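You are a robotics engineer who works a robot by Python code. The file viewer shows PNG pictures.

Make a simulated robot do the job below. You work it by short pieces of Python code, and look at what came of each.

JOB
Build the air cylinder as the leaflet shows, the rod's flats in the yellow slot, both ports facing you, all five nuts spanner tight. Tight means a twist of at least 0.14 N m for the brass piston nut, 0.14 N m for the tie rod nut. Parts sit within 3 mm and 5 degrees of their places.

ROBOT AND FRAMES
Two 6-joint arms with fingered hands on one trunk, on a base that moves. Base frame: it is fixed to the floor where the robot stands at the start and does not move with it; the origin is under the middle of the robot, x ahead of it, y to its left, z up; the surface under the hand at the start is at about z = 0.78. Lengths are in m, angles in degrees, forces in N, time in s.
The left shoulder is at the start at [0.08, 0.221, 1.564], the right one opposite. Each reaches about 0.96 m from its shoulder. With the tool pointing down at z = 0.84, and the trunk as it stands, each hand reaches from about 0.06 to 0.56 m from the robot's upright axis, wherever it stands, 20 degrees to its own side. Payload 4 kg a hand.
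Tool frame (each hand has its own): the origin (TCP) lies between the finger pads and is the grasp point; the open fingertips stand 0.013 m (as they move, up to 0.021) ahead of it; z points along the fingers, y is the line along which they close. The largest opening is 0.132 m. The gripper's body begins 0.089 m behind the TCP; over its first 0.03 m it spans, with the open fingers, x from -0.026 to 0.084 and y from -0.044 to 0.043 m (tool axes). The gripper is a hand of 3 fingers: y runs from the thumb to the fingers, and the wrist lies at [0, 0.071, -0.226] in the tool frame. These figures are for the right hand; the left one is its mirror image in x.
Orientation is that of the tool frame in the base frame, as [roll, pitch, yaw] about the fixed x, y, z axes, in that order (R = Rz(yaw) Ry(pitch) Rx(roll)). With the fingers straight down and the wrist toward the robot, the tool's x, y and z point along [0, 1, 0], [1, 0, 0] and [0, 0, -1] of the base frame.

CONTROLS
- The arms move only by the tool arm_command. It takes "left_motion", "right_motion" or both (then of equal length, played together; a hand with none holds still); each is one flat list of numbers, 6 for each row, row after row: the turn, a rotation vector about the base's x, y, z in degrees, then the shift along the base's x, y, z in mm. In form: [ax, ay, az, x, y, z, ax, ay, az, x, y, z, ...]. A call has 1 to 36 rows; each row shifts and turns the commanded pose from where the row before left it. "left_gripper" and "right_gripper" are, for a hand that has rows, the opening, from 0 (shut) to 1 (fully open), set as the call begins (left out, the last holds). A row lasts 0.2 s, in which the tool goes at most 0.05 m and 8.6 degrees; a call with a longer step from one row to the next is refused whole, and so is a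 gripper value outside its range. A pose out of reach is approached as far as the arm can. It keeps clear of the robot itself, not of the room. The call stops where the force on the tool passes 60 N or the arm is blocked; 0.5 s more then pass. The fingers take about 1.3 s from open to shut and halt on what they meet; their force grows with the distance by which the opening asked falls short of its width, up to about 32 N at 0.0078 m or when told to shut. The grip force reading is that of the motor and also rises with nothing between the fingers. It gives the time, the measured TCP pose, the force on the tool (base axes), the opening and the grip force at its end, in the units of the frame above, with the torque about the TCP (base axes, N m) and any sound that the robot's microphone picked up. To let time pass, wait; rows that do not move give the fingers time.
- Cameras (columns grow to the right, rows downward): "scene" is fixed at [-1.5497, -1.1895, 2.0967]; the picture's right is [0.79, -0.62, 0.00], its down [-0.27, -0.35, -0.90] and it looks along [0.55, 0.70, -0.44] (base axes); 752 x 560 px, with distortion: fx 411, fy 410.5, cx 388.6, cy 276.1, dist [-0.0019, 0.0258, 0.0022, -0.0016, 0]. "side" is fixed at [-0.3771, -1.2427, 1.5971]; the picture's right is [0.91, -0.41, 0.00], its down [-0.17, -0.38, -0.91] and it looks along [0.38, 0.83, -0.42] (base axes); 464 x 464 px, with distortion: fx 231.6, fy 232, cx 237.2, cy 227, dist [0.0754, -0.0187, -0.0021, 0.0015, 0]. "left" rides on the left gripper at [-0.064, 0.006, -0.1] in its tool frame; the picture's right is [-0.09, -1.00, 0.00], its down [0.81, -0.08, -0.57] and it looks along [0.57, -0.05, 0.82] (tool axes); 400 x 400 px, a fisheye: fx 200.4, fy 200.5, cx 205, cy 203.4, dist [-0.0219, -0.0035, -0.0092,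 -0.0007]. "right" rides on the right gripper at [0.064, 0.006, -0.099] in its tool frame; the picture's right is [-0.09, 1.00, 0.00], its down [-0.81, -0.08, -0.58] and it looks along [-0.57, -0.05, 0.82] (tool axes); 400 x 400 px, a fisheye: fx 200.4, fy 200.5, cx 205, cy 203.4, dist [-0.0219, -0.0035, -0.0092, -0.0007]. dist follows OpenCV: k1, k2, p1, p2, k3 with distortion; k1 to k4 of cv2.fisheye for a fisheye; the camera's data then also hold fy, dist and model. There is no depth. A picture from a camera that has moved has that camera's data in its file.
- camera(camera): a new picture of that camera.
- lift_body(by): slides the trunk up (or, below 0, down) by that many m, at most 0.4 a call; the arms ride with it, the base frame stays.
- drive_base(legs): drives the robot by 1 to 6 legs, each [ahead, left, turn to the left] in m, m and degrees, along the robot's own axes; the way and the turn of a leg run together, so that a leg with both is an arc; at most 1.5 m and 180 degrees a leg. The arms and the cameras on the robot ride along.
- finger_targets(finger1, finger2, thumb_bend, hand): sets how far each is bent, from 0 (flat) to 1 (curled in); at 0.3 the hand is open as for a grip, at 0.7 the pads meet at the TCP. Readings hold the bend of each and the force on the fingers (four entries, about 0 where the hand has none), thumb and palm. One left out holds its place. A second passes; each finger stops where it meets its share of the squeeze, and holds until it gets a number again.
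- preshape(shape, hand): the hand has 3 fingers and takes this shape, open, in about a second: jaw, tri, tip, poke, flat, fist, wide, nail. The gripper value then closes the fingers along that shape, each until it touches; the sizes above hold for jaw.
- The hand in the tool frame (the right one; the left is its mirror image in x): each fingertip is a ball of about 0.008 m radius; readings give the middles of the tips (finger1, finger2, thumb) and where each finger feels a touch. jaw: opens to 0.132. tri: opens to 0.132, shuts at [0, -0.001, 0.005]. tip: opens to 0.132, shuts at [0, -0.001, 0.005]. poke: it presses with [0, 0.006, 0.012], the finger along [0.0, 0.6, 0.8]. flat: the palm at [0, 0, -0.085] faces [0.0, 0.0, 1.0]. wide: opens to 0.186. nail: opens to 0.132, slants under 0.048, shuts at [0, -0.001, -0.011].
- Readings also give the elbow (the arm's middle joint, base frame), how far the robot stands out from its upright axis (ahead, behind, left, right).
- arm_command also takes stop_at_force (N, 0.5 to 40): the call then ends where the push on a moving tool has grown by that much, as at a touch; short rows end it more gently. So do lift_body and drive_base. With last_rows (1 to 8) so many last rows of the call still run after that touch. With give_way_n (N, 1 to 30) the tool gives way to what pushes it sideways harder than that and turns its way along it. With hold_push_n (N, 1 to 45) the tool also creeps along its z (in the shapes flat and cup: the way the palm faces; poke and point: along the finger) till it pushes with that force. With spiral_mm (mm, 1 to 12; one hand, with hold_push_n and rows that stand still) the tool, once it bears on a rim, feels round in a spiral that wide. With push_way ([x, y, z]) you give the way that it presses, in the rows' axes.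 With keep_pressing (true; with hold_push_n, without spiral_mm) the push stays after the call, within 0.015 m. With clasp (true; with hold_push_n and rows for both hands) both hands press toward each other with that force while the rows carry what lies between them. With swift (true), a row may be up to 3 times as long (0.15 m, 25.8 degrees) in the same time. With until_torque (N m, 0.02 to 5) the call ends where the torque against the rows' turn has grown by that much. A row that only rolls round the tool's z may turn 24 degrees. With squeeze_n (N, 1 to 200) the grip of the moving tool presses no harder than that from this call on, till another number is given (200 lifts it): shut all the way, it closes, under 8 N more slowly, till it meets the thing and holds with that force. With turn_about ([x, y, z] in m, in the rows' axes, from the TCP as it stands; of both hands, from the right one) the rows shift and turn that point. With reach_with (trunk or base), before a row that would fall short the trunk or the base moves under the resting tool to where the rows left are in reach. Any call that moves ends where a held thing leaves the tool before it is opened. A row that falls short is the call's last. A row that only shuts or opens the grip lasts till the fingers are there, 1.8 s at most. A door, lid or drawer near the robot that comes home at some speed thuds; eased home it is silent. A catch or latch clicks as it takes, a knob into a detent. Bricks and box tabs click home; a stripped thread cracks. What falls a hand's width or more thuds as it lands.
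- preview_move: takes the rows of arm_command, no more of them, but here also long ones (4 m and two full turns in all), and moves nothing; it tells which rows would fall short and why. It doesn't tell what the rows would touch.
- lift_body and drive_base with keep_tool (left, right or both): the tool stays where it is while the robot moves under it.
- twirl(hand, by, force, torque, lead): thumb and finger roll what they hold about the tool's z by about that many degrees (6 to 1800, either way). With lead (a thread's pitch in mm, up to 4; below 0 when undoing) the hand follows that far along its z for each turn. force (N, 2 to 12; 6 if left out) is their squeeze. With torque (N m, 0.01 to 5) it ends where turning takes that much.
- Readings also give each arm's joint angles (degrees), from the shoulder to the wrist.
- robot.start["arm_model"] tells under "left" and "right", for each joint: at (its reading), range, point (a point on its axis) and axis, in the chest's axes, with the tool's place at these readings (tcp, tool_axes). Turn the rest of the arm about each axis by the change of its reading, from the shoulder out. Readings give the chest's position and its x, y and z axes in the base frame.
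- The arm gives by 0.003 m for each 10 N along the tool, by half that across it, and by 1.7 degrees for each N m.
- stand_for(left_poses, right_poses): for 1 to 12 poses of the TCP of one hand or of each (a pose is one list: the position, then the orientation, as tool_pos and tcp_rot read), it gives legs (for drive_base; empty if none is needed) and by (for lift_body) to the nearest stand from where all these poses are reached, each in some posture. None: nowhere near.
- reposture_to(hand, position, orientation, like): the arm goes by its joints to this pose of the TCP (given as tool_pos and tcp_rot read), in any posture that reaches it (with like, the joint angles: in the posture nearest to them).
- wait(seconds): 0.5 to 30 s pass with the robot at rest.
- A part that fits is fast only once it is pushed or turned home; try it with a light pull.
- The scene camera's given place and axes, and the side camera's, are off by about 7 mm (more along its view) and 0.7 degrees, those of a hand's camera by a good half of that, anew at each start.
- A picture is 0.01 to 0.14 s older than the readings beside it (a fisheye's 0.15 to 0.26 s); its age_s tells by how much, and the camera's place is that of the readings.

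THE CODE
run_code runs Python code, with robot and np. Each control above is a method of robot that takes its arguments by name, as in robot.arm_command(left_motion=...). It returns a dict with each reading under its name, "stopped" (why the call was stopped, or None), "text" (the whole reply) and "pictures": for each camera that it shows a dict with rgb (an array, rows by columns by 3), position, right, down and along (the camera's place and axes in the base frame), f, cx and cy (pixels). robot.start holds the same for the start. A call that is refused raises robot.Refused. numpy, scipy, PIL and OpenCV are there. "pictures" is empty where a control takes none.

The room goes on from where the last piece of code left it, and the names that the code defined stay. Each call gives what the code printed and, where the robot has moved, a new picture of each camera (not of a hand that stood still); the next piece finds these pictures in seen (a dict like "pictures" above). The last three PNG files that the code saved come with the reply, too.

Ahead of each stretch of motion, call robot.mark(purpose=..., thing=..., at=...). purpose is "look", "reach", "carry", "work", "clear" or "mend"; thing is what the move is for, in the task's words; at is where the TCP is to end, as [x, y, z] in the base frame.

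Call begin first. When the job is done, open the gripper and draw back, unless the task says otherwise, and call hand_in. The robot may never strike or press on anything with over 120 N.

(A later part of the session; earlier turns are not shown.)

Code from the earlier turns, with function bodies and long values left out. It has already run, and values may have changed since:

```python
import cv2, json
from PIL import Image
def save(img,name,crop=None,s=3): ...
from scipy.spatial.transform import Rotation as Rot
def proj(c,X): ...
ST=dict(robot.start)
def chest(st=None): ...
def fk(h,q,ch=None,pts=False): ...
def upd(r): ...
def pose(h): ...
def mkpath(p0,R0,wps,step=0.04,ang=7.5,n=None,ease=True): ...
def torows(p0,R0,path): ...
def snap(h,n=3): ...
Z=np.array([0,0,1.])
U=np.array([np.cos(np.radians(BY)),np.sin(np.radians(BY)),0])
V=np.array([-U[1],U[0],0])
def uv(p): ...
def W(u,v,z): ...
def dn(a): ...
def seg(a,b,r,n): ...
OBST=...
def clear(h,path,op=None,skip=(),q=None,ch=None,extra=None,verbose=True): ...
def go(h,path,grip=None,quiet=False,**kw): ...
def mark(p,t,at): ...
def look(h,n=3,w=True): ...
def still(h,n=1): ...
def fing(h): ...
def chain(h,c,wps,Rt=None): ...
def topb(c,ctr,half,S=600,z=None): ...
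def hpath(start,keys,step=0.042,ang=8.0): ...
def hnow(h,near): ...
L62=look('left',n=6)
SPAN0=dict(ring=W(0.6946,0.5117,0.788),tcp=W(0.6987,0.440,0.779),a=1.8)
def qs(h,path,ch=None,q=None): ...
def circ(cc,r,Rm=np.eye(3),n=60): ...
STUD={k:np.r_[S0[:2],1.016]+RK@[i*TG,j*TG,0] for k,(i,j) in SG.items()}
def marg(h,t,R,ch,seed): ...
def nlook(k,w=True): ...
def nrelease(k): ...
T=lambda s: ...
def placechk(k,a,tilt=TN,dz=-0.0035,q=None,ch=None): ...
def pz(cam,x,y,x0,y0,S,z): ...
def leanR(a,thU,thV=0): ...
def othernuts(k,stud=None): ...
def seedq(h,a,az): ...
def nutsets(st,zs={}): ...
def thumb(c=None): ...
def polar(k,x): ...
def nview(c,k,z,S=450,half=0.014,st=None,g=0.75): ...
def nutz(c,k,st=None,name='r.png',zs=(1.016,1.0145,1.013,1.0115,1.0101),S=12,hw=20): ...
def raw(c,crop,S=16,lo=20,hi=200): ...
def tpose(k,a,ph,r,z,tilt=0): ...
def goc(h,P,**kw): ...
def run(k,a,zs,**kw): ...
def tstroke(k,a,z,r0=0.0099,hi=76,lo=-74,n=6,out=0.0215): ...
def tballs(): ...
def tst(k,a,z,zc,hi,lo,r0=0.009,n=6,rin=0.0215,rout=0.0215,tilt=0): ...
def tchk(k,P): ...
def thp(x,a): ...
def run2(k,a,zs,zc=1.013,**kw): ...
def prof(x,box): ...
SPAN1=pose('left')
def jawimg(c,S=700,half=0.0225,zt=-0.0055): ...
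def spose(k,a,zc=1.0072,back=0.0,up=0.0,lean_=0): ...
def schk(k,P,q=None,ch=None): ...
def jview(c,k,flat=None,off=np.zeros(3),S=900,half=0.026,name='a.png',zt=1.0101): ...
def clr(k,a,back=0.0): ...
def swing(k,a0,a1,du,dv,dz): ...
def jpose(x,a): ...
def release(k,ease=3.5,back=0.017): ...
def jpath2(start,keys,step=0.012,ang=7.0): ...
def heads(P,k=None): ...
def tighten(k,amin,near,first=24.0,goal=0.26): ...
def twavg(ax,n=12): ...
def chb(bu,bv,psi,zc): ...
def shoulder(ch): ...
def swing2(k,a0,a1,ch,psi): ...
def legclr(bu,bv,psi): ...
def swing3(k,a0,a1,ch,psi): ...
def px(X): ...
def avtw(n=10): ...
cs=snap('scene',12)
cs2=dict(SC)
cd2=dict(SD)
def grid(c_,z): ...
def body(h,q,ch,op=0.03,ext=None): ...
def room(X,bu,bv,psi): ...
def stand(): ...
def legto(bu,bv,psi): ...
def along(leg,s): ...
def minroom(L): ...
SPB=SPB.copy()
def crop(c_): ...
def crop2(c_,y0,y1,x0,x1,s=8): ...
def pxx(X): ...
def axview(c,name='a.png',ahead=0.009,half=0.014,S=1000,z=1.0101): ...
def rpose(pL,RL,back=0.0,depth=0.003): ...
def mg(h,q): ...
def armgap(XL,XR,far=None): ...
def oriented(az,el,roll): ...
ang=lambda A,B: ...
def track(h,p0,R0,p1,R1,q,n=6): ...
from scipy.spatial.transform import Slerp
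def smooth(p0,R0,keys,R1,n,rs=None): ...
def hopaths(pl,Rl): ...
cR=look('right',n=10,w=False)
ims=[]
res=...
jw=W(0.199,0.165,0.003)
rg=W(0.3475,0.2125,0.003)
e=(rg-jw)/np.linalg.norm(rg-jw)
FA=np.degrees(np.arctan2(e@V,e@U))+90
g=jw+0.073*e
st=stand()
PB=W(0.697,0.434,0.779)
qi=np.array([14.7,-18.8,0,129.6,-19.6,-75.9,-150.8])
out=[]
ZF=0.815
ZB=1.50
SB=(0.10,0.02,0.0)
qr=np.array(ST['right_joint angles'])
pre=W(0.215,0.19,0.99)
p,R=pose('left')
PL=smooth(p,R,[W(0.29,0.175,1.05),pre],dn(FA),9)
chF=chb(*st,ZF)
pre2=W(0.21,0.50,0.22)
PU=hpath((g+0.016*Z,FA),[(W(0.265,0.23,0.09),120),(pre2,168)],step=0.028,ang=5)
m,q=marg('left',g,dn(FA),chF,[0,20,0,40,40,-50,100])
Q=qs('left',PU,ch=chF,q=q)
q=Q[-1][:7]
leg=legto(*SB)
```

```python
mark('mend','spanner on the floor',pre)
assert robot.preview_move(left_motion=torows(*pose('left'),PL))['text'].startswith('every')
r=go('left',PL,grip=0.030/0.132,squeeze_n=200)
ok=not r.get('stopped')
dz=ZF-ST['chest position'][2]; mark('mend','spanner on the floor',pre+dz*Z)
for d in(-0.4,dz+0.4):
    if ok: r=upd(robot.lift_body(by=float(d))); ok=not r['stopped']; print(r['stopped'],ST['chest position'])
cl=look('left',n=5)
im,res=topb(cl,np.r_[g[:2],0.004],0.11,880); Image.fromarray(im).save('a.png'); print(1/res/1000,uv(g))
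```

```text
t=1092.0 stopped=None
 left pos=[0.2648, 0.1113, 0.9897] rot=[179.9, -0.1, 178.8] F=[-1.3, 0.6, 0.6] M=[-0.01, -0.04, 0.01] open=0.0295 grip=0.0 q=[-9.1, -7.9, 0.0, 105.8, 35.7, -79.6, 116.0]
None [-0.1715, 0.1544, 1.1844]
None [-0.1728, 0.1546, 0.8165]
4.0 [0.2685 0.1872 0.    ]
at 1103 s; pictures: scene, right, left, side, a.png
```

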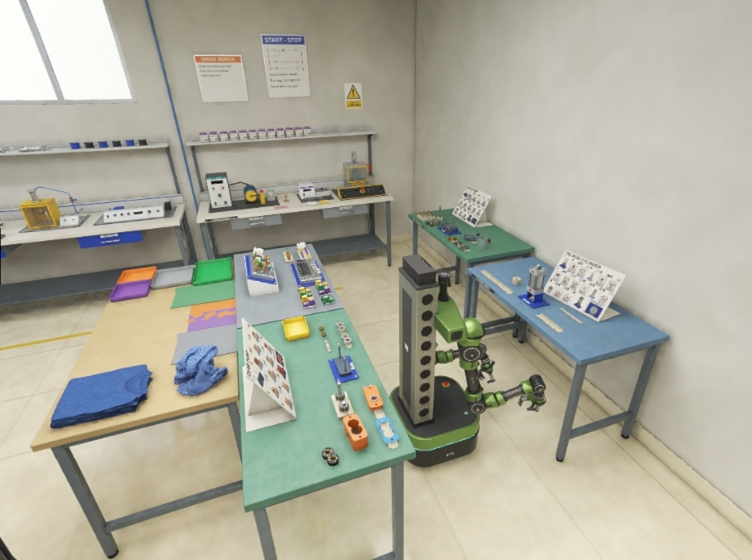

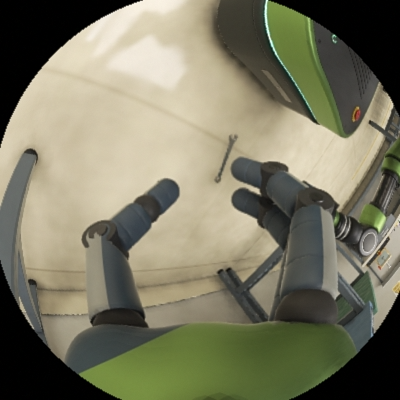

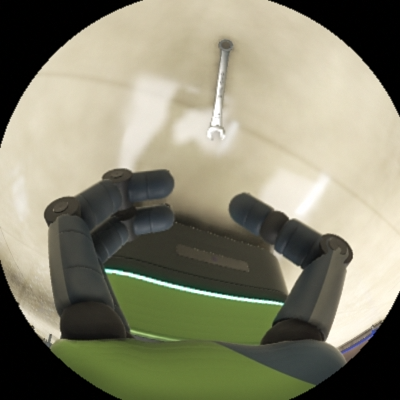

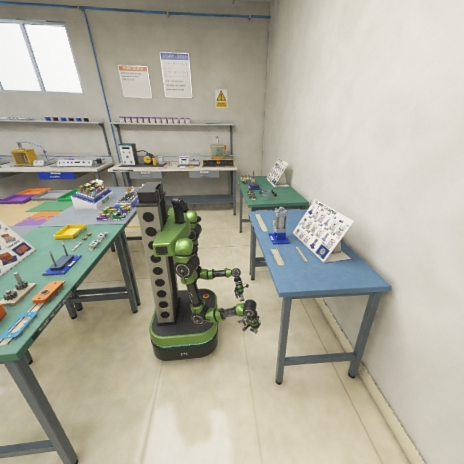

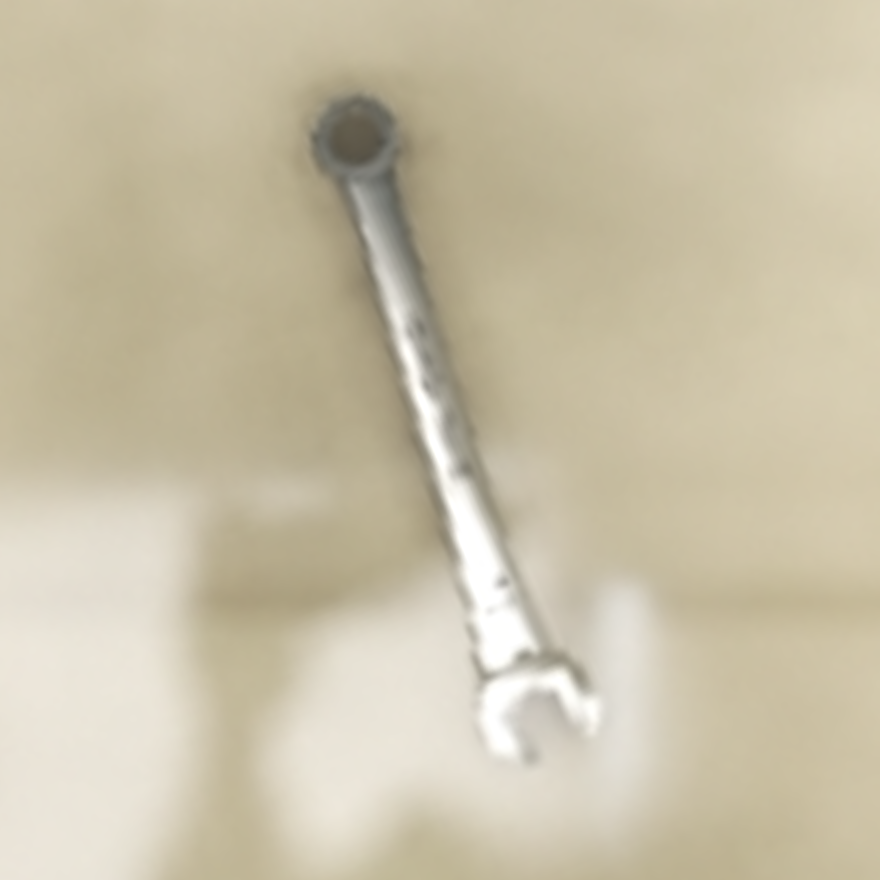

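```python
g=W(0.2723,0.1852,0); FA=107.8; p,R=pose('left'); t=np.r_[g[:2],0.035]
P=hpath((p,hnow('left',108)),[(0.35*p+0.65*t+0.008*Z,FA),(t,FA)],step=0.036)
Q=qs('left',P+[(np.r_[g[:2],-0.002],dn(FA))]); print(np.round(Q[[0,-2,-1]]),minroom([room(body('left',q[:7],chest()),*stand()) for q in Q]))
mark('mend','spanner on the floor',t)
r=go('left',P)
cl=look('left',n=5); im,res=topb(cl,np.r_[g[:2],0.004],0.1,1000); Image.fromarray(im).save('a.png'); print(1/res/1000,uv(cl['toolb'][0]),ST['chest position'])
```

```text
[[ -9.  -5.   0.  98.  37. -75. 112.   0.]
 [ -8.  11.   0.  50.  47. -52.  90.   0.]
 [ -8.  19.   0.  31.  56. -44.  77.   0.]] {'bench': 0.249, 'legs': 0.425, 'behind': 0.427, 'base': 0.031, 'column': 0.106, 'cyl': 0.384}
t=1104.8 stopped=None
 left pos=[0.3164, 0.0871, 0.0339] rot=[-179.9, 0.0, 179.1] F=[0.5, 1.1, 0.1] M=[-0.02, -0.04, -0.01] open=0.0295 grip=0.1 q=[-8.6, 10.1, 0.0, 52.1, 46.8, -52.1, 90.3]
5.0 [0.2708 0.1841 0.0347] [-0.1726, 0.1545, 0.8165]
at 1105 s; pictures: scene, left, side, a.png
```

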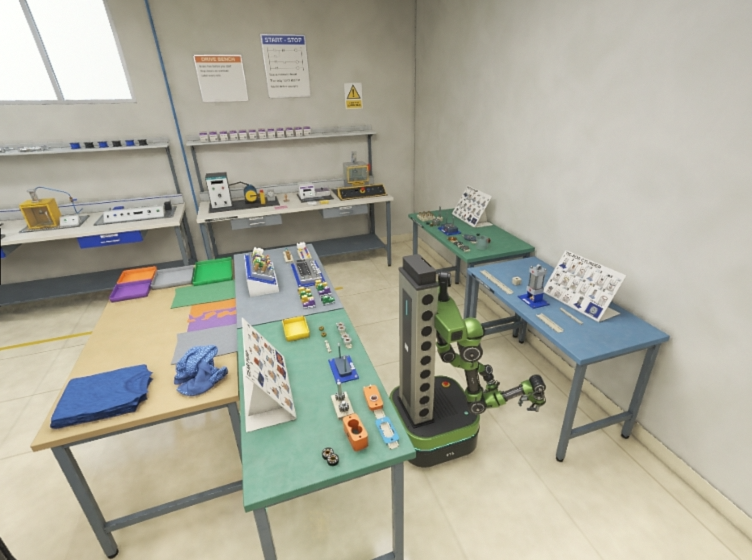

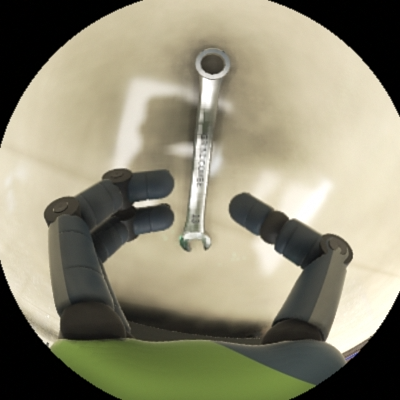

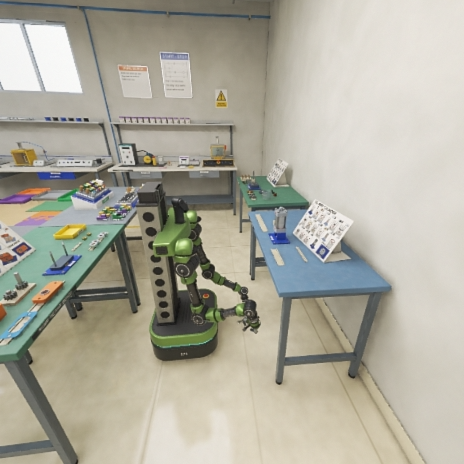

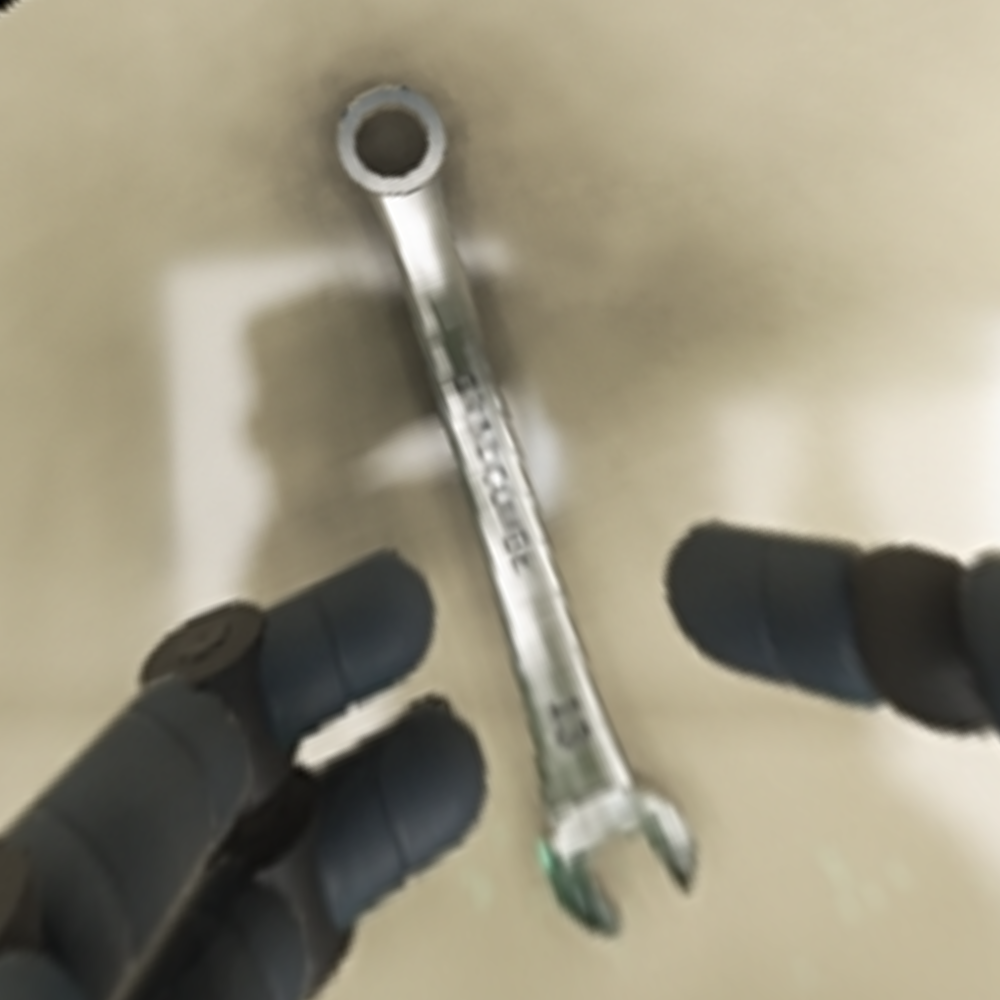

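```python
g=W(0.2735,0.1848,0); Rt=dn(106.6); t=g-Rt@[0,-0.0005,0]-W(0.001,0.0006,0)
mark('mend','spanner on the floor',t)
r=go('left',chain('left',cl,[(t+0.006*Z,0.015)],Rt))
p,R=pose('left')
r=go('left',mkpath(p,R,[(p-0.012*Z,R,0.002)]),stop_at_force=2.5)
r=go('left',still('left',3),hold_push_n=3); fing('left')
r=go('left',still('left',6),grip=0,squeeze_n=6,hold_push_n=3); fing('left')
c1=look('left',n=3,w=False)
if ST['left_opening']>0.003:
    p,R=pose('left'); mark('mend','spanner off the floor',p+0.006*Z)
    r=go('left',mkpath(p,R,[(p+0.002*Z,R,0.0007),(p+0.006*Z,R,0.0014)]),grip=0,squeeze_n=13); fing('left')
c3=look('left',n=3,w=False)
Image.fromarray(np.hstack([cv2.resize(c_['rgb'][20:300,140:280],None,fx=3,fy=3,interpolation=cv2.INTER_CUBIC) for c_ in (c1,c3)])).save('a.png')
```

```text
t=1106.9 stopped=None
 left pos=[0.3185, 0.0864, 0.0058] rot=[179.7, 0.3, 177.8] F=[0.0, -0.3, -0.4] M=[0.0, 0.0, 0.02] open=0.0295 grip=0.0 q=[-8.8, 15.8, 0.0, 37.9, 51.7, -47.1, 81.0]
t=1108.4 stopped=stopped in row 5 (left hand): the force on the tool changed by as much as was asked; the commanded pose now lies on the row's line, as far along as the tool got
 left pos=[0.3184, 0.0873, -0.0008] rot=[179.7, 0.2, 177.8] F=[0.4, 1.0, 0.5] M=[0.02, 0.02, -0.01] open=0.0295 grip=0.2 q=[-8.8, 17.4, 0.0, 34.0, 53.6, -45.7, 78.4]
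['clock: 1108.4', "left joints allow a turn about the tool's z of: [20.0, -40.0]", "stopped in row 5 (left hand): the force on the tool changed by as much as was asked; the commanded pose now lies on the row's line, as far along as the tool got"]
t=1109.4 stopped=None
 left pos=[0.3184, 0.0871, -0.0012] rot=[179.8, 0.3, 177.8] F=[-0.8, -0.4, 2.4] M=[-0.09, -0.02, -0.03] open=0.0296 grip=0.0 q=[-8.8, 17.5, 0.0, 33.6, 53.9, -45.5, 78.0]
 tips [[-0.011, 0.0225, -0.0113], [0.0119, 0.0226, -0.01], [-0.0004, -0.0236, -0.0124]] ff [0.0, 0.1, 0.1, 0.1, 4.0, 0.0] bend [0.66, 0.66, 0.48] {'left_touch': [None, None, [0.0021, -0.0231, -0.0021]], 'the left tool went since the first touch': [-0.0005, 0.0017, -0.0056]}
t=1111.8 stopped=None
 left pos=[0.3201, 0.0875, -0.0012] rot=[179.7, 0.3, 177.8] F=[-0.2, 0.9, 4.6] M=[-0.01, -0.02, -0.01] open=0.0066 grip=4.6 q=[-8.7, 17.3, 0.0, 34.1, 53.4, -45.8, 78.4]
 tips [[-0.0118, 0.0117, -0.0118], [0.0114, 0.0113, -0.0109], [0.0002, -0.0108, -0.0129]] ff [2.5, 2.2, 0.0, 0.1, 4.2, 0.0] bend [0.73, 0.73, 0.55] {'left_touch': [[-0.0114, 0.0048, -0.0052], [0.0116, 0.0046, -0.0054], [-0.001, -0.0061, -0.0061]], 'the left tool went since the first touch': [-0.0005, 0.0017, -0.0056]}
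t=1113.4 stopped=None
 left pos=[0.3195, 0.086, 0.0062] rot=[179.7, 0.2, 177.8] F=[-0.3, 0.3, -0.7] M=[0.02, 0.02, -0.04] open=0.0052 grip=13.4 q=[-8.8, 15.6, 0.0, 38.2, 51.6, -47.2, 81.2]
 tips [[-0.0113, 0.0104, -0.0104], [0.0124, 0.0094, -0.0101], [0.0002, -0.0108, -0.0129]] ff [4.2, 5.6, 0.0, 0.1, 10.2, 0.0] bend [0.74, 0.73, 0.56] {'left_touch': [[-0.0098, 0.0038, -0.0034], [0.0122, 0.0054, -0.0031], [0.0023, -0.0089, -0.0027]], 'the left tool went since the first touch': [-0.0005, 0.0017, -0.0056]}
at 1113 s; pictures: scene, left, side, a.png
```

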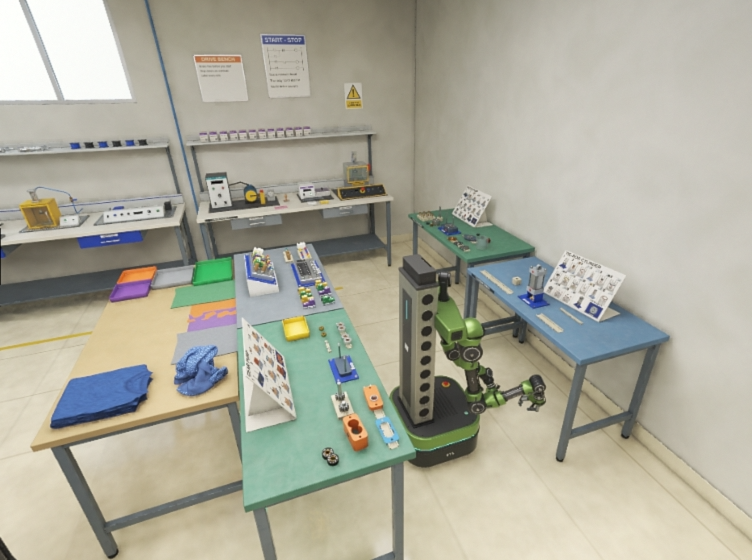

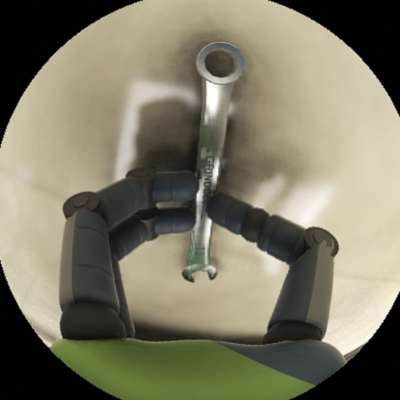

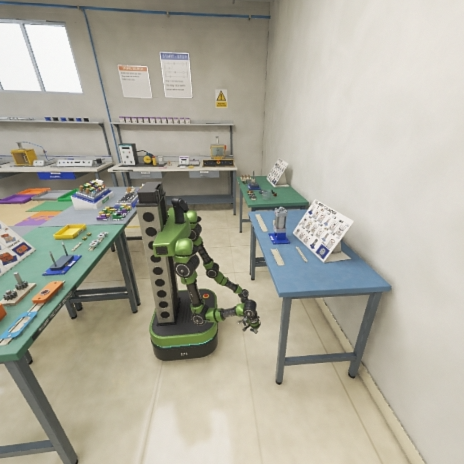

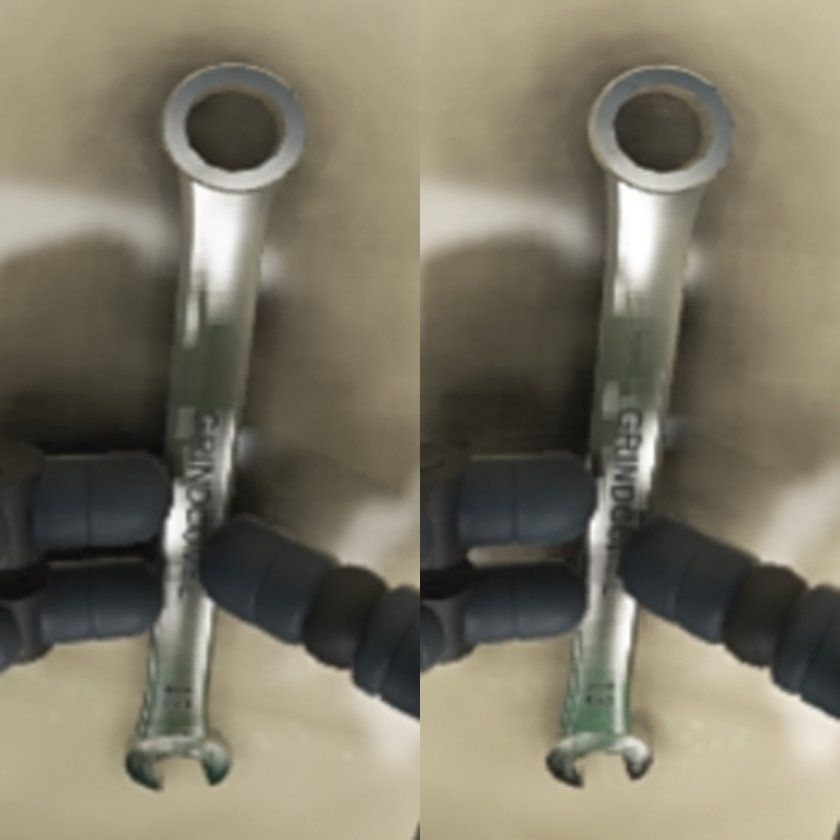

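```python
SP2=np.array(seg([-0.074,-0.002,-0.003],[0.078,0,-0.003],0.011,12)+[np.r_[0.078,0,-0.003,0.016]])
p,R=pose('left'); pre2=W(0.21,0.50,0.22)
PU=mkpath(p,R,[(p+0.008*Z,R,0.004),(p+0.018*Z,R,0.01)])
PU+=hpath((PU[-1][0],hnow('left',107)),[(W(0.265,0.23,0.09),120),(pre2,168)],step=0.028,ang=5)
PU=PU[:-1]+[(0.45*PU[-2][0]+0.55*PU[-1][0],Slerp([0,1],Rot.from_matrix([PU[-2][1],PU[-1][1]]))(0.55).as_matrix()),PU[-1]]
Q=qs('left',PU); print(len(PU),minroom([room(body('left',q[:7],chest(),0.006,SP2),*stand()) for q in Q]))
up=minroom([room(body('left',Q[-1][:7],chb(*stand(),z),0.006,SP2),*stand()) for z in np.linspace(ZF,ZB,41)]); print(up)
mark('mend','spanner up from the floor',pre2)
r=go('left',PU); fing('left')
ok=not r.get('stopped') and ST['left_opening']>0.004 and up['bench']>0.04
if ok:
    dz=ZB-ST['chest position'][2]; mark('mend','spanner up from the floor',pre2+dz*Z)
    for d in(0.4,dz-0.4):
        if ok: r=upd(robot.lift_body(by=float(d))); ok=not r['stopped']; print(r['stopped'],ST['chest position'],ST['left_opening'],ST['left_finger forces'],ST['left_fingertips'])
if ok:
    leg=legto(*SB); q=np.array(ST['left_joint angles']); dr=minroom([room(body('left',q,chb(*along(leg,s),ST['chest position'][2]),0.006,SP2),*along(leg,s)) for s in np.linspace(0,1,15)]); print(leg,dr)
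    if dr['bench']>0.08 and dr['cyl']>0.08:
        mark('carry','spanner back to its place',W(0.519,0.433,0.905))
        r=upd(robot.drive_base(legs=[leg])); print(r['stopped'],stand(),uv(pose('left')[0]),ST['left_opening']); fing('left')
```

```text
19 {'bench': 0.261, 'legs': 0.212, 'behind': 0.412, 'base': 0.029, 'column': 0.088, 'cyl': 0.436}
{'bench': 0.076, 'legs': 0.214, 'behind': 0.428, 'base': 0.064, 'column': 0.104, 'cyl': 0.31}
t=1117.7 stopped=None
 left pos=[0.3582, 0.408, 0.2193] rot=[-179.8, -0.1, -120.6] F=[0.5, 1.1, -0.4] M=[0.01, 0.01, 0.01] open=0.0052 grip=13.4 q=[37.1, -6.4, 0.0, 103.8, 31.1, -71.3, 127.9]
 tips [[-0.0113, 0.0104, -0.0104], [0.0124, 0.0094, -0.0101], [0.0002, -0.0108, -0.0129]] ff [4.2, 5.7, 0.1, 0.1, 10.2, 0.0] bend [0.74, 0.73, 0.56] {'left_touch': [[-0.0108, 0.004, -0.0026], [0.0136, 0.0046, -0.0024], [0.003, -0.0083, -0.0031]], 'the left tool went since the first touch': [-0.0005, 0.0017, -0.0056]}
None [-0.173, 0.1552, 1.2148] 0.0053 [5.0, 6.0, 0.0, 0.0, 11.5, 0.0] [[-0.0113, 0.0104, -0.0104], [0.0124, 0.0094, -0.0101], [0.0002, -0.0108, -0.0129]]
None [-0.172, 0.1551, 1.4987] 0.0053 [5.1, 6.1, 0.1, 0.0, 11.5, 0.0] [[-0.0113, 0.0104, -0.0104], [0.0124, 0.0094, -0.0101], [0.0002, -0.0108, -0.0129]]
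[0.3127, -0.069, 0.5] {'bench': 0.112, 'legs': 0.23, 'behind': 0.473, 'base': 0.624, 'column': 0.1, 'cyl': 0.104}
None (np.float64(0.09894434203392721), np.float64(0.021455469686614305), 0.09999999999999787) [0.5184 0.4326 0.9026] 0.0053
 tips [[-0.0113, 0.0104, -0.0104], [0.0124, 0.0094, -0.0101], [0.0002, -0.0108, -0.0129]] ff [5.1, 6.1, 0.0, 0.0, 11.5, 0.0] bend [0.74, 0.73, 0.56] {'left_touch': [[-0.0098, 0.0051, -0.0033], [0.0138, 0.0047, -0.0029], [0.0026, -0.0087, -0.0026]], 'the left tool went since the first touch': [-0.0005, 0.0017, -0.0056]}
at 1130 s; pictures: scene, right, left, side
```

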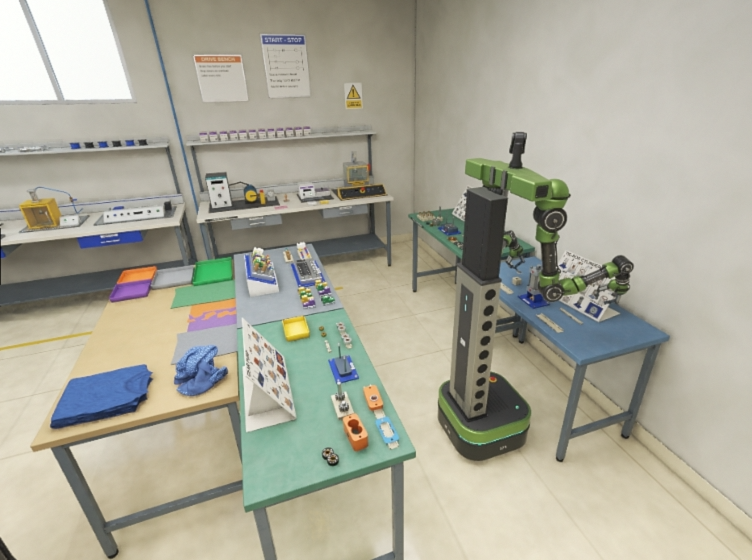

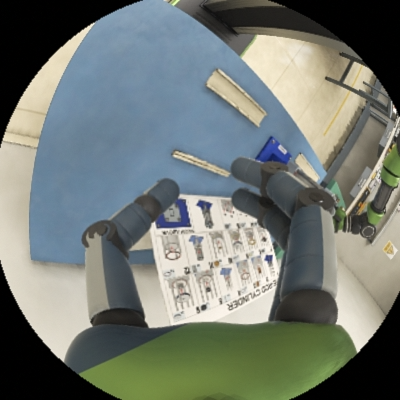

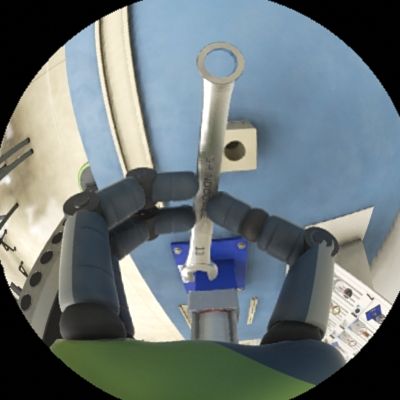

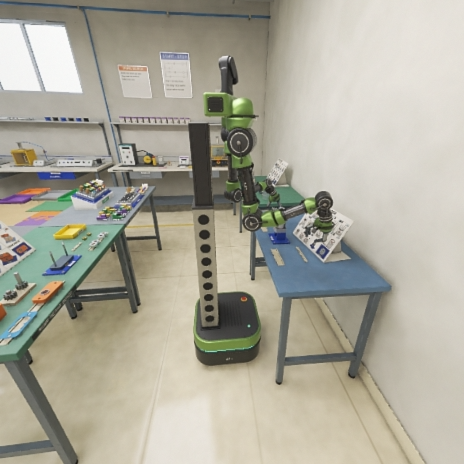

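```python
p,R=pose('left'); PB=W(0.698,0.438,0.779); AB=183.5
P=hpath((p,hnow('left',168)),[(W(0.61,0.436,0.885),176),(W(0.685,0.438,0.825),AB-1),(PB+0.012*Z,AB)],step=0.024,ang=5)
res_,q=clear('left',P+[(PB,dn(AB))],op=0.006,extra=SP2,skip=('table',))
Q=qs('left',P+[(PB,dn(AB))]); print(minroom([room(body('left',q[:7],chest(),0.006)[:20],*stand()) for q in Q]))
if min(v[0] for v in res_.values())>0.02:
    mark('carry','spanner back to its place',PB)
    r=go('left',P)
    if r and not r.get('stopped'):
        p,R=pose('left')
        r=go('left',mkpath(p,R,[(np.r_[p[:2],0.7755],R,0.002)]),stop_at_force=2); fing('left')
        c=look('left',n=4); print(ST['left_mean force'])
        im,res=topb(c,W(0.697,0.435,0.785),0.11,700); im0,_=topb(L62,W(0.697,0.435,0.785),0.11,700); Image.fromarray(np.hstack([im0,im])).save('a.png')
```

```text
left 11 rows; ikerr 0.0 jump 9 margin 23 [ 23  25   0  41  25 -30 143] {'rod': (0.052, 8)}
{'bench': 0.17, 'legs': 0.374, 'behind': 0.781, 'base': 0.732, 'column': 0.122, 'cyl': 0.096}
t=1133.0 stopped=None
 left pos=[0.8015, 0.1927, 0.7908] rot=[-180.0, 0.3, -105.2] F=[0.5, -0.6, -0.8] M=[0.02, 0.01, 0.02] open=0.0053 grip=12.9 q=[22.9, 22.4, 0.0, 48.3, 22.3, -34.2, 146.0]
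t=1135.2 stopped=stopped in row 8 (left hand): the force on the tool changed by as much as was asked; the commanded pose now lies on the row's line, as far along as the tool got
 left pos=[0.8012, 0.1929, 0.7808] rot=[-180.0, 0.3, -105.2] F=[-0.4, 0.2, 0.9] M=[-0.02, 0.0, -0.02] open=0.0057 grip=12.3 q=[23.0, 23.6, 0.0, 44.5, 23.9, -31.9, 144.0]
['clock: 1135.2', "left joints allow a turn about the tool's z of: [40.0, -10.0]", "stopped in row 8 (left hand): the force on the tool changed by as much as was asked; the commanded pose now lies on the row's line, as far along as the tool got"]
 tips [[-0.0113, 0.0104, -0.0104], [0.0124, 0.0094, -0.0101], [0.0002, -0.0108, -0.0129]] ff [5.5, 6.2, 0.0, 0.0, 12.0, 0.0] bend [0.74, 0.73, 0.56] {'left_touch': [[-0.0103, 0.0046, -0.003], [0.014, 0.0052, -0.0025], [0.0034, -0.0089, -0.0032]], 'the left tool went since the first touch': [-0.0005, 0.0017, -0.0056]}
[-0.05, 0.23, -0.03]
at 1136 s; pictures: scene, left, side, a.png
```

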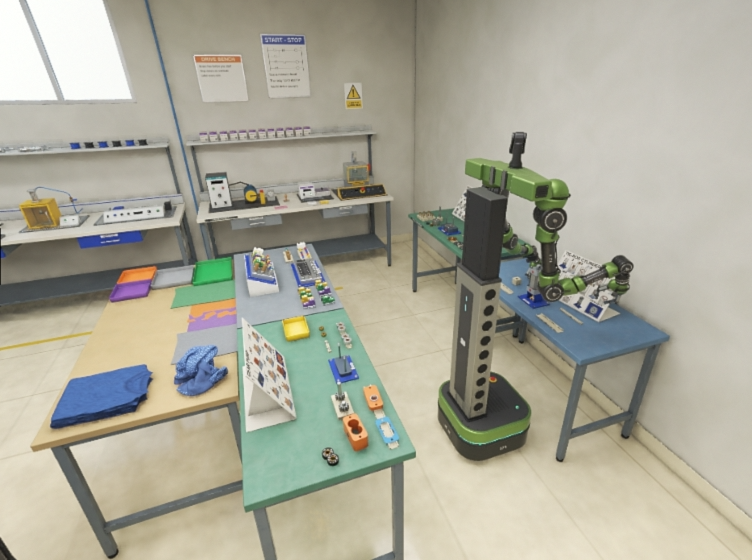

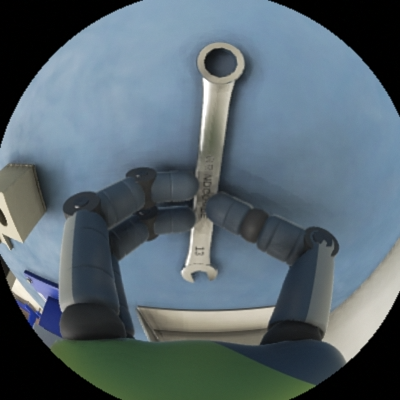

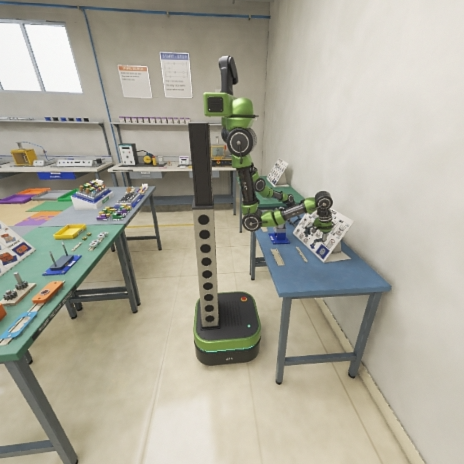

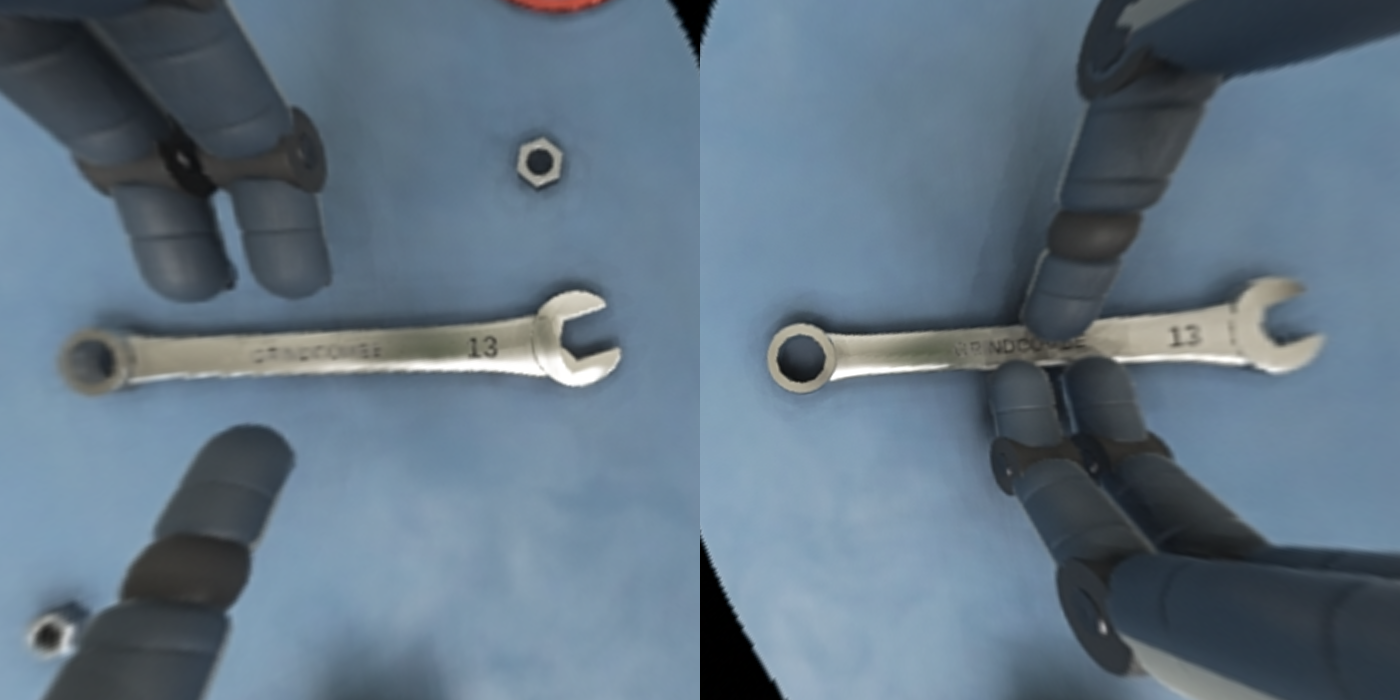

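```python
p,R=pose('left'); end=W(0.50,0.45,1.03)
mark('clear','spanner',end)
r=go('left',[(p+0.0004*Z,R)]*3,grip=0.03/0.132,squeeze_n=200)
p,R=pose('left')
P=mkpath(p,R,[(p+0.015*Z,R,0.008)]); P+=hpath((P[-1][0],hnow('left',180)),[(W(0.675,0.44,0.87),181),(W(0.59,0.445,0.98),175),(end,170)],step=0.04)
res_,q=clear('left',P,op=0.06,skip=('table',))
r=go('left',P[:3]); r=go('left',P[3:],grip=0.5)
cl=look('left',n=8); cr=look('right',n=8,w=False); cs3=snap('scene',6); cd3=snap('side',6)
save(cl['rgb'],'a.png',(60,150,340,350),5); save(cr['rgb'],'b.png',(150,60,370,330),4)
Image.fromarray(np.hstack([cv2.resize(cs3['rgb'][230:340,470:640],None,fx=6,fy=6,interpolation=cv2.INTER_CUBIC),cv2.resize(cd3['rgb'][170:280,240:360],None,fx=6,fy=6,interpolation=cv2.INTER_CUBIC)])).save('c.png')
```

```text
t=1137.2 stopped=None
 left pos=[0.8009, 0.1929, 0.7807] rot=[-180.0, 0.3, -105.2] F=[0.0, -0.5, -0.1] M=[-0.01, 0.02, -0.03] open=0.0291 grip=0.1 q=[23.0, 23.6, 0.0, 44.5, 24.0, -31.9, 144.0]
left 11 rows; ikerr 0.0 jump 13 margin 22 [ 40  -3   0 122  30 -91 138] {}
t=1138.4 stopped=None
 left pos=[0.7912, 0.1958, 0.8319] rot=[-180.0, 0.0, -106.4] F=[0.7, -0.5, -0.4] M=[-0.04, -0.01, 0.0] open=0.0291 grip=0.0 q=[23.7, 17.7, 0.0, 62.6, 20.0, -44.0, 148.5]
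t=1141.3 stopped=None
 left pos=[0.6186, 0.2661, 1.0283] rot=[-180.0, -0.1, -118.8] F=[0.4, 0.2, 0.4] M=[-0.01, -0.01, 0.0] open=0.0659 grip=0.0 q=[40.6, -3.0, 0.0, 122.0, 30.0, -90.8, 137.3]
at 1142 s; pictures: scene, left, side, a.png, b.png, c.png
```

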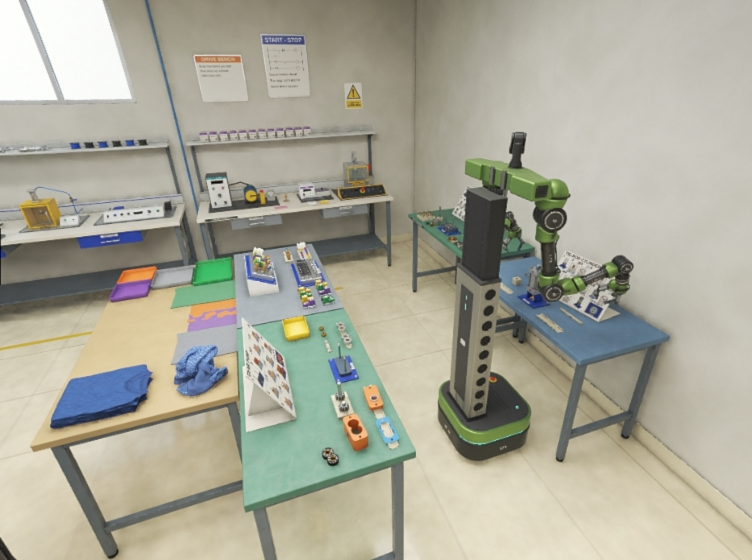

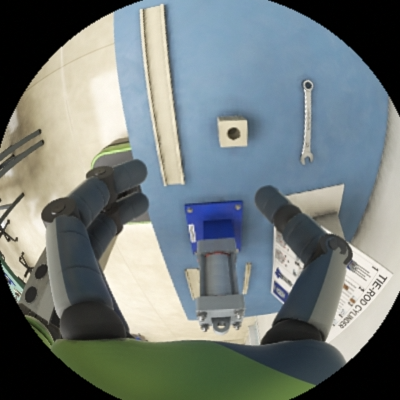

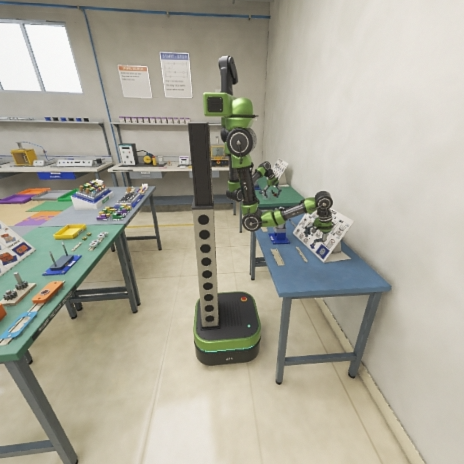

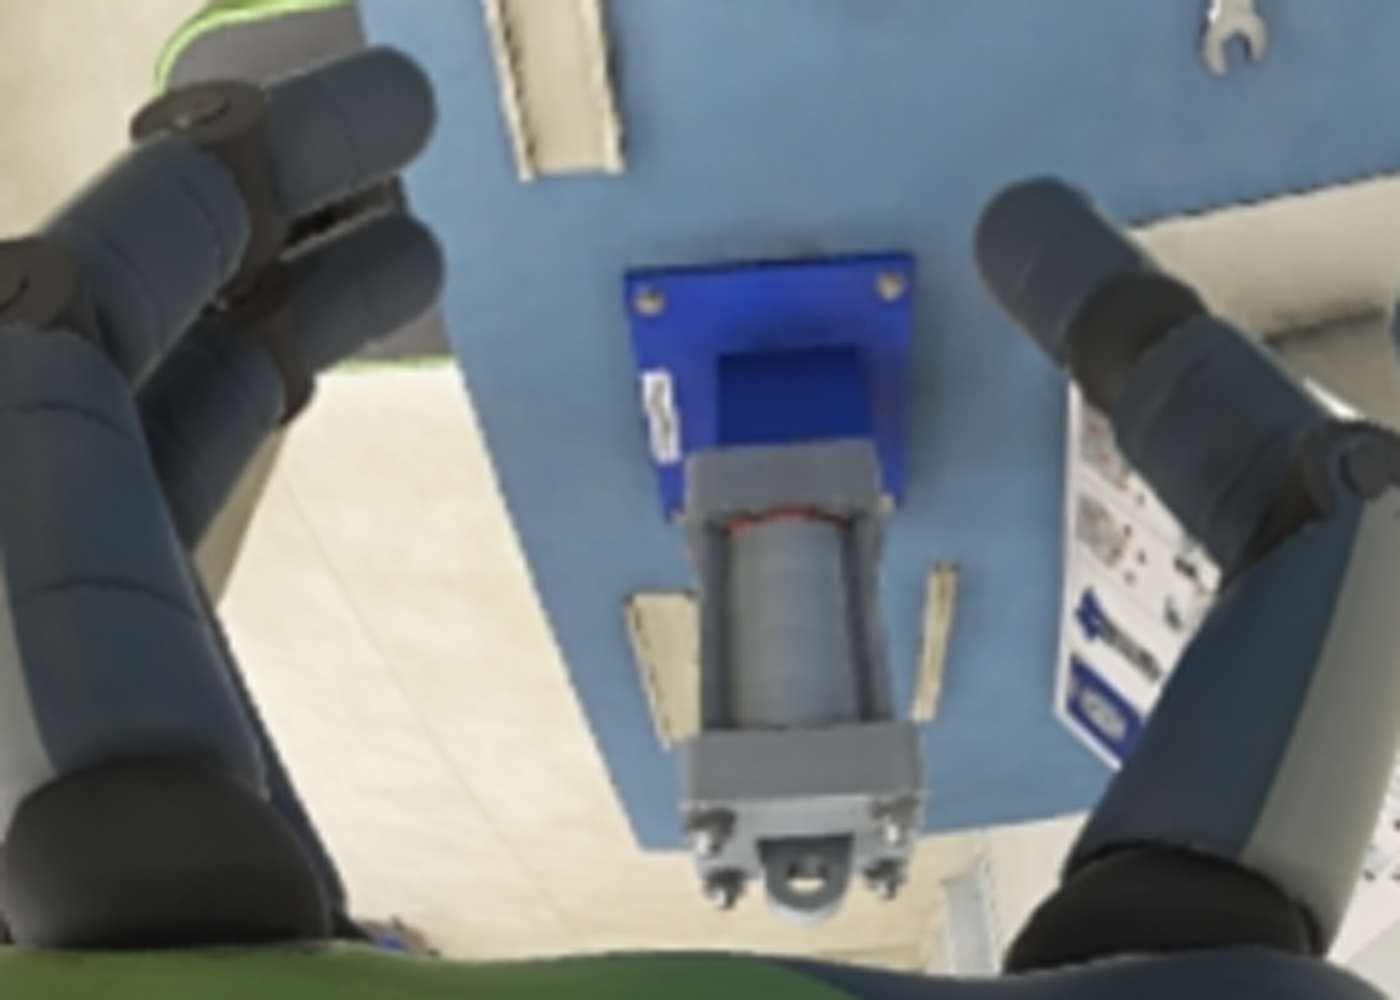

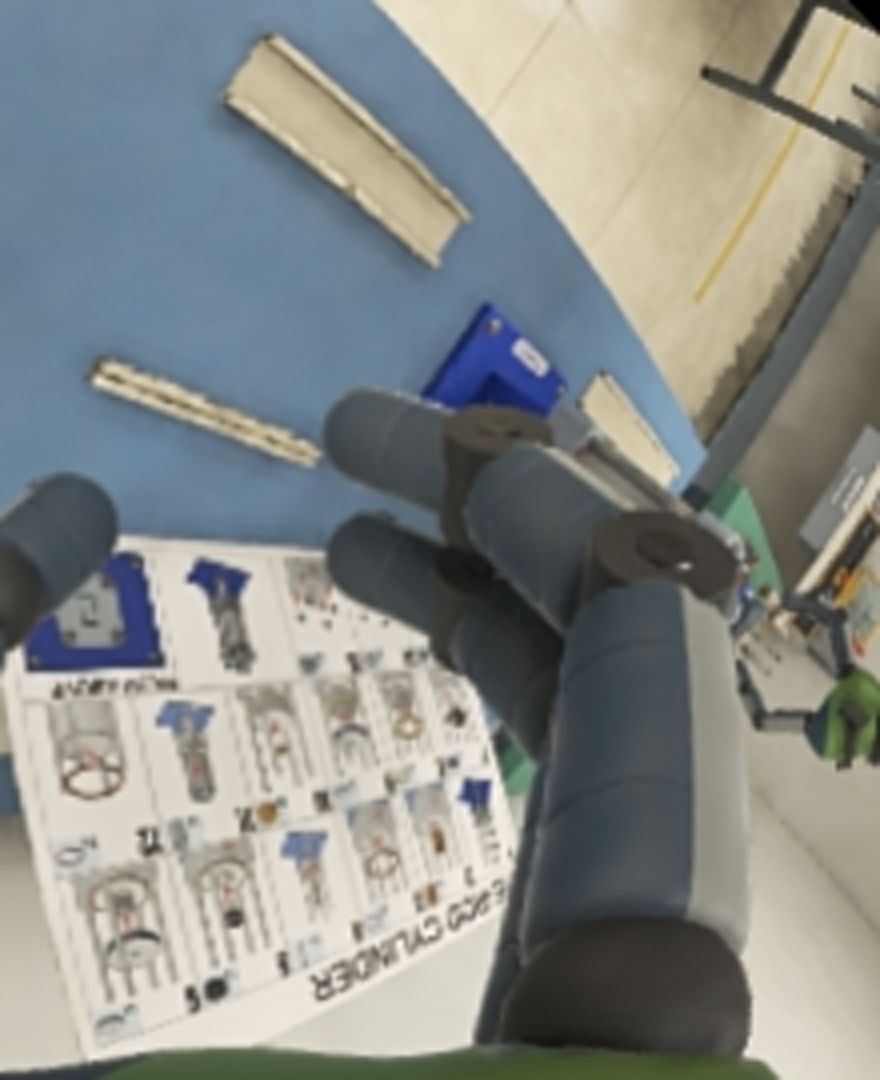

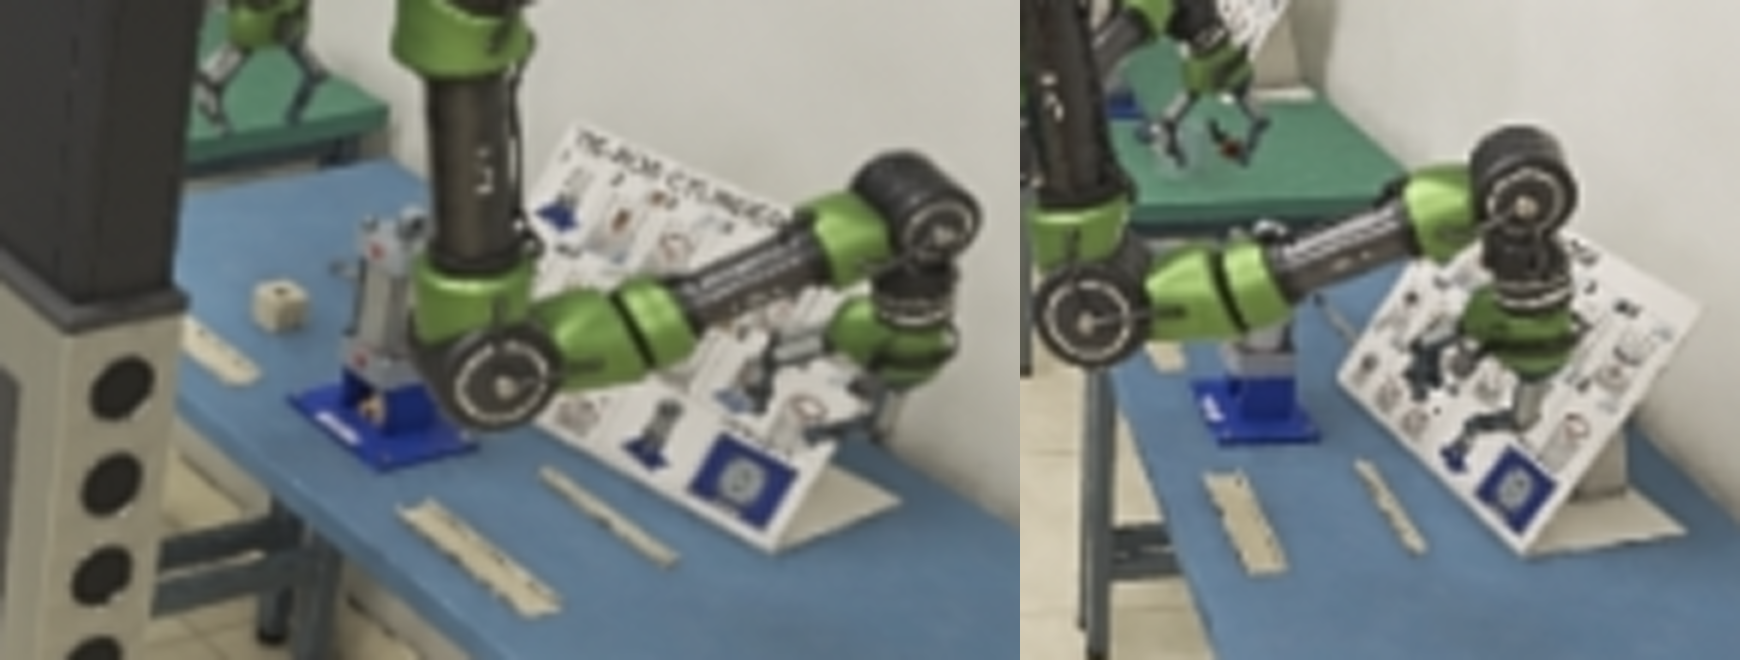

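```python
s0=dict(cs2); s0['rgb']=robot.start['pictures']['scene']['rgb']; s1=dict(cs2); s1['rgb']=cs['rgb']
a0,_=topb(s0,W(0.65,0.2,0.78),0.62,620); a1,_=topb(s1,W(0.65,0.2,0.78),0.62,620); a2,_=topb(cl,W(0.65,0.2,0.78),0.62,620)
Image.fromarray(np.hstack([a0,a1,a2])).save('a.png')
S=8; x0,y0=180,215; im=cv2.resize(cl['rgb'][y0:345,x0:265],None,fx=S,fy=S,interpolation=cv2.INTER_CUBIC); im2=im.copy()
pp=lambda X:np.round((proj(cl,X)-[x0,y0]+0.5)*S).astype(np.int32)
for k in STUD: cv2.polylines(im2,[pp(circ(np.r_[STUD[k][:2],1.0101],0.007,n=20))],True,(0,255,0),1)
o=np.mean([STUD[k] for k in STUD],0)
for z in (1.002,0.976): cv2.polylines(im2,[pp(np.array([np.r_[o[:2],z]+0.0375*(i*U+j*V) for i,j in((1,1),(1,-1),(-1,-1),(-1,1))]))],True,(255,0,0),1)
Image.fromarray(np.hstack([im,im2])).save('b.png')
print(uv(pose('left')[0]),uv(pose('right')[0]),ST['left_opening'],ST['right_opening'],ST['left_force'],ST['right_force'])
```

```text
[0.5005 0.4502 1.0278] [ 0.5466 -0.2558  1.0256] 0.0659 0.0342 [1.1, -0.2, 0.0] [0.6, 1.0, 0.2]
at 1142 s; pictures: a.png, b.png
```

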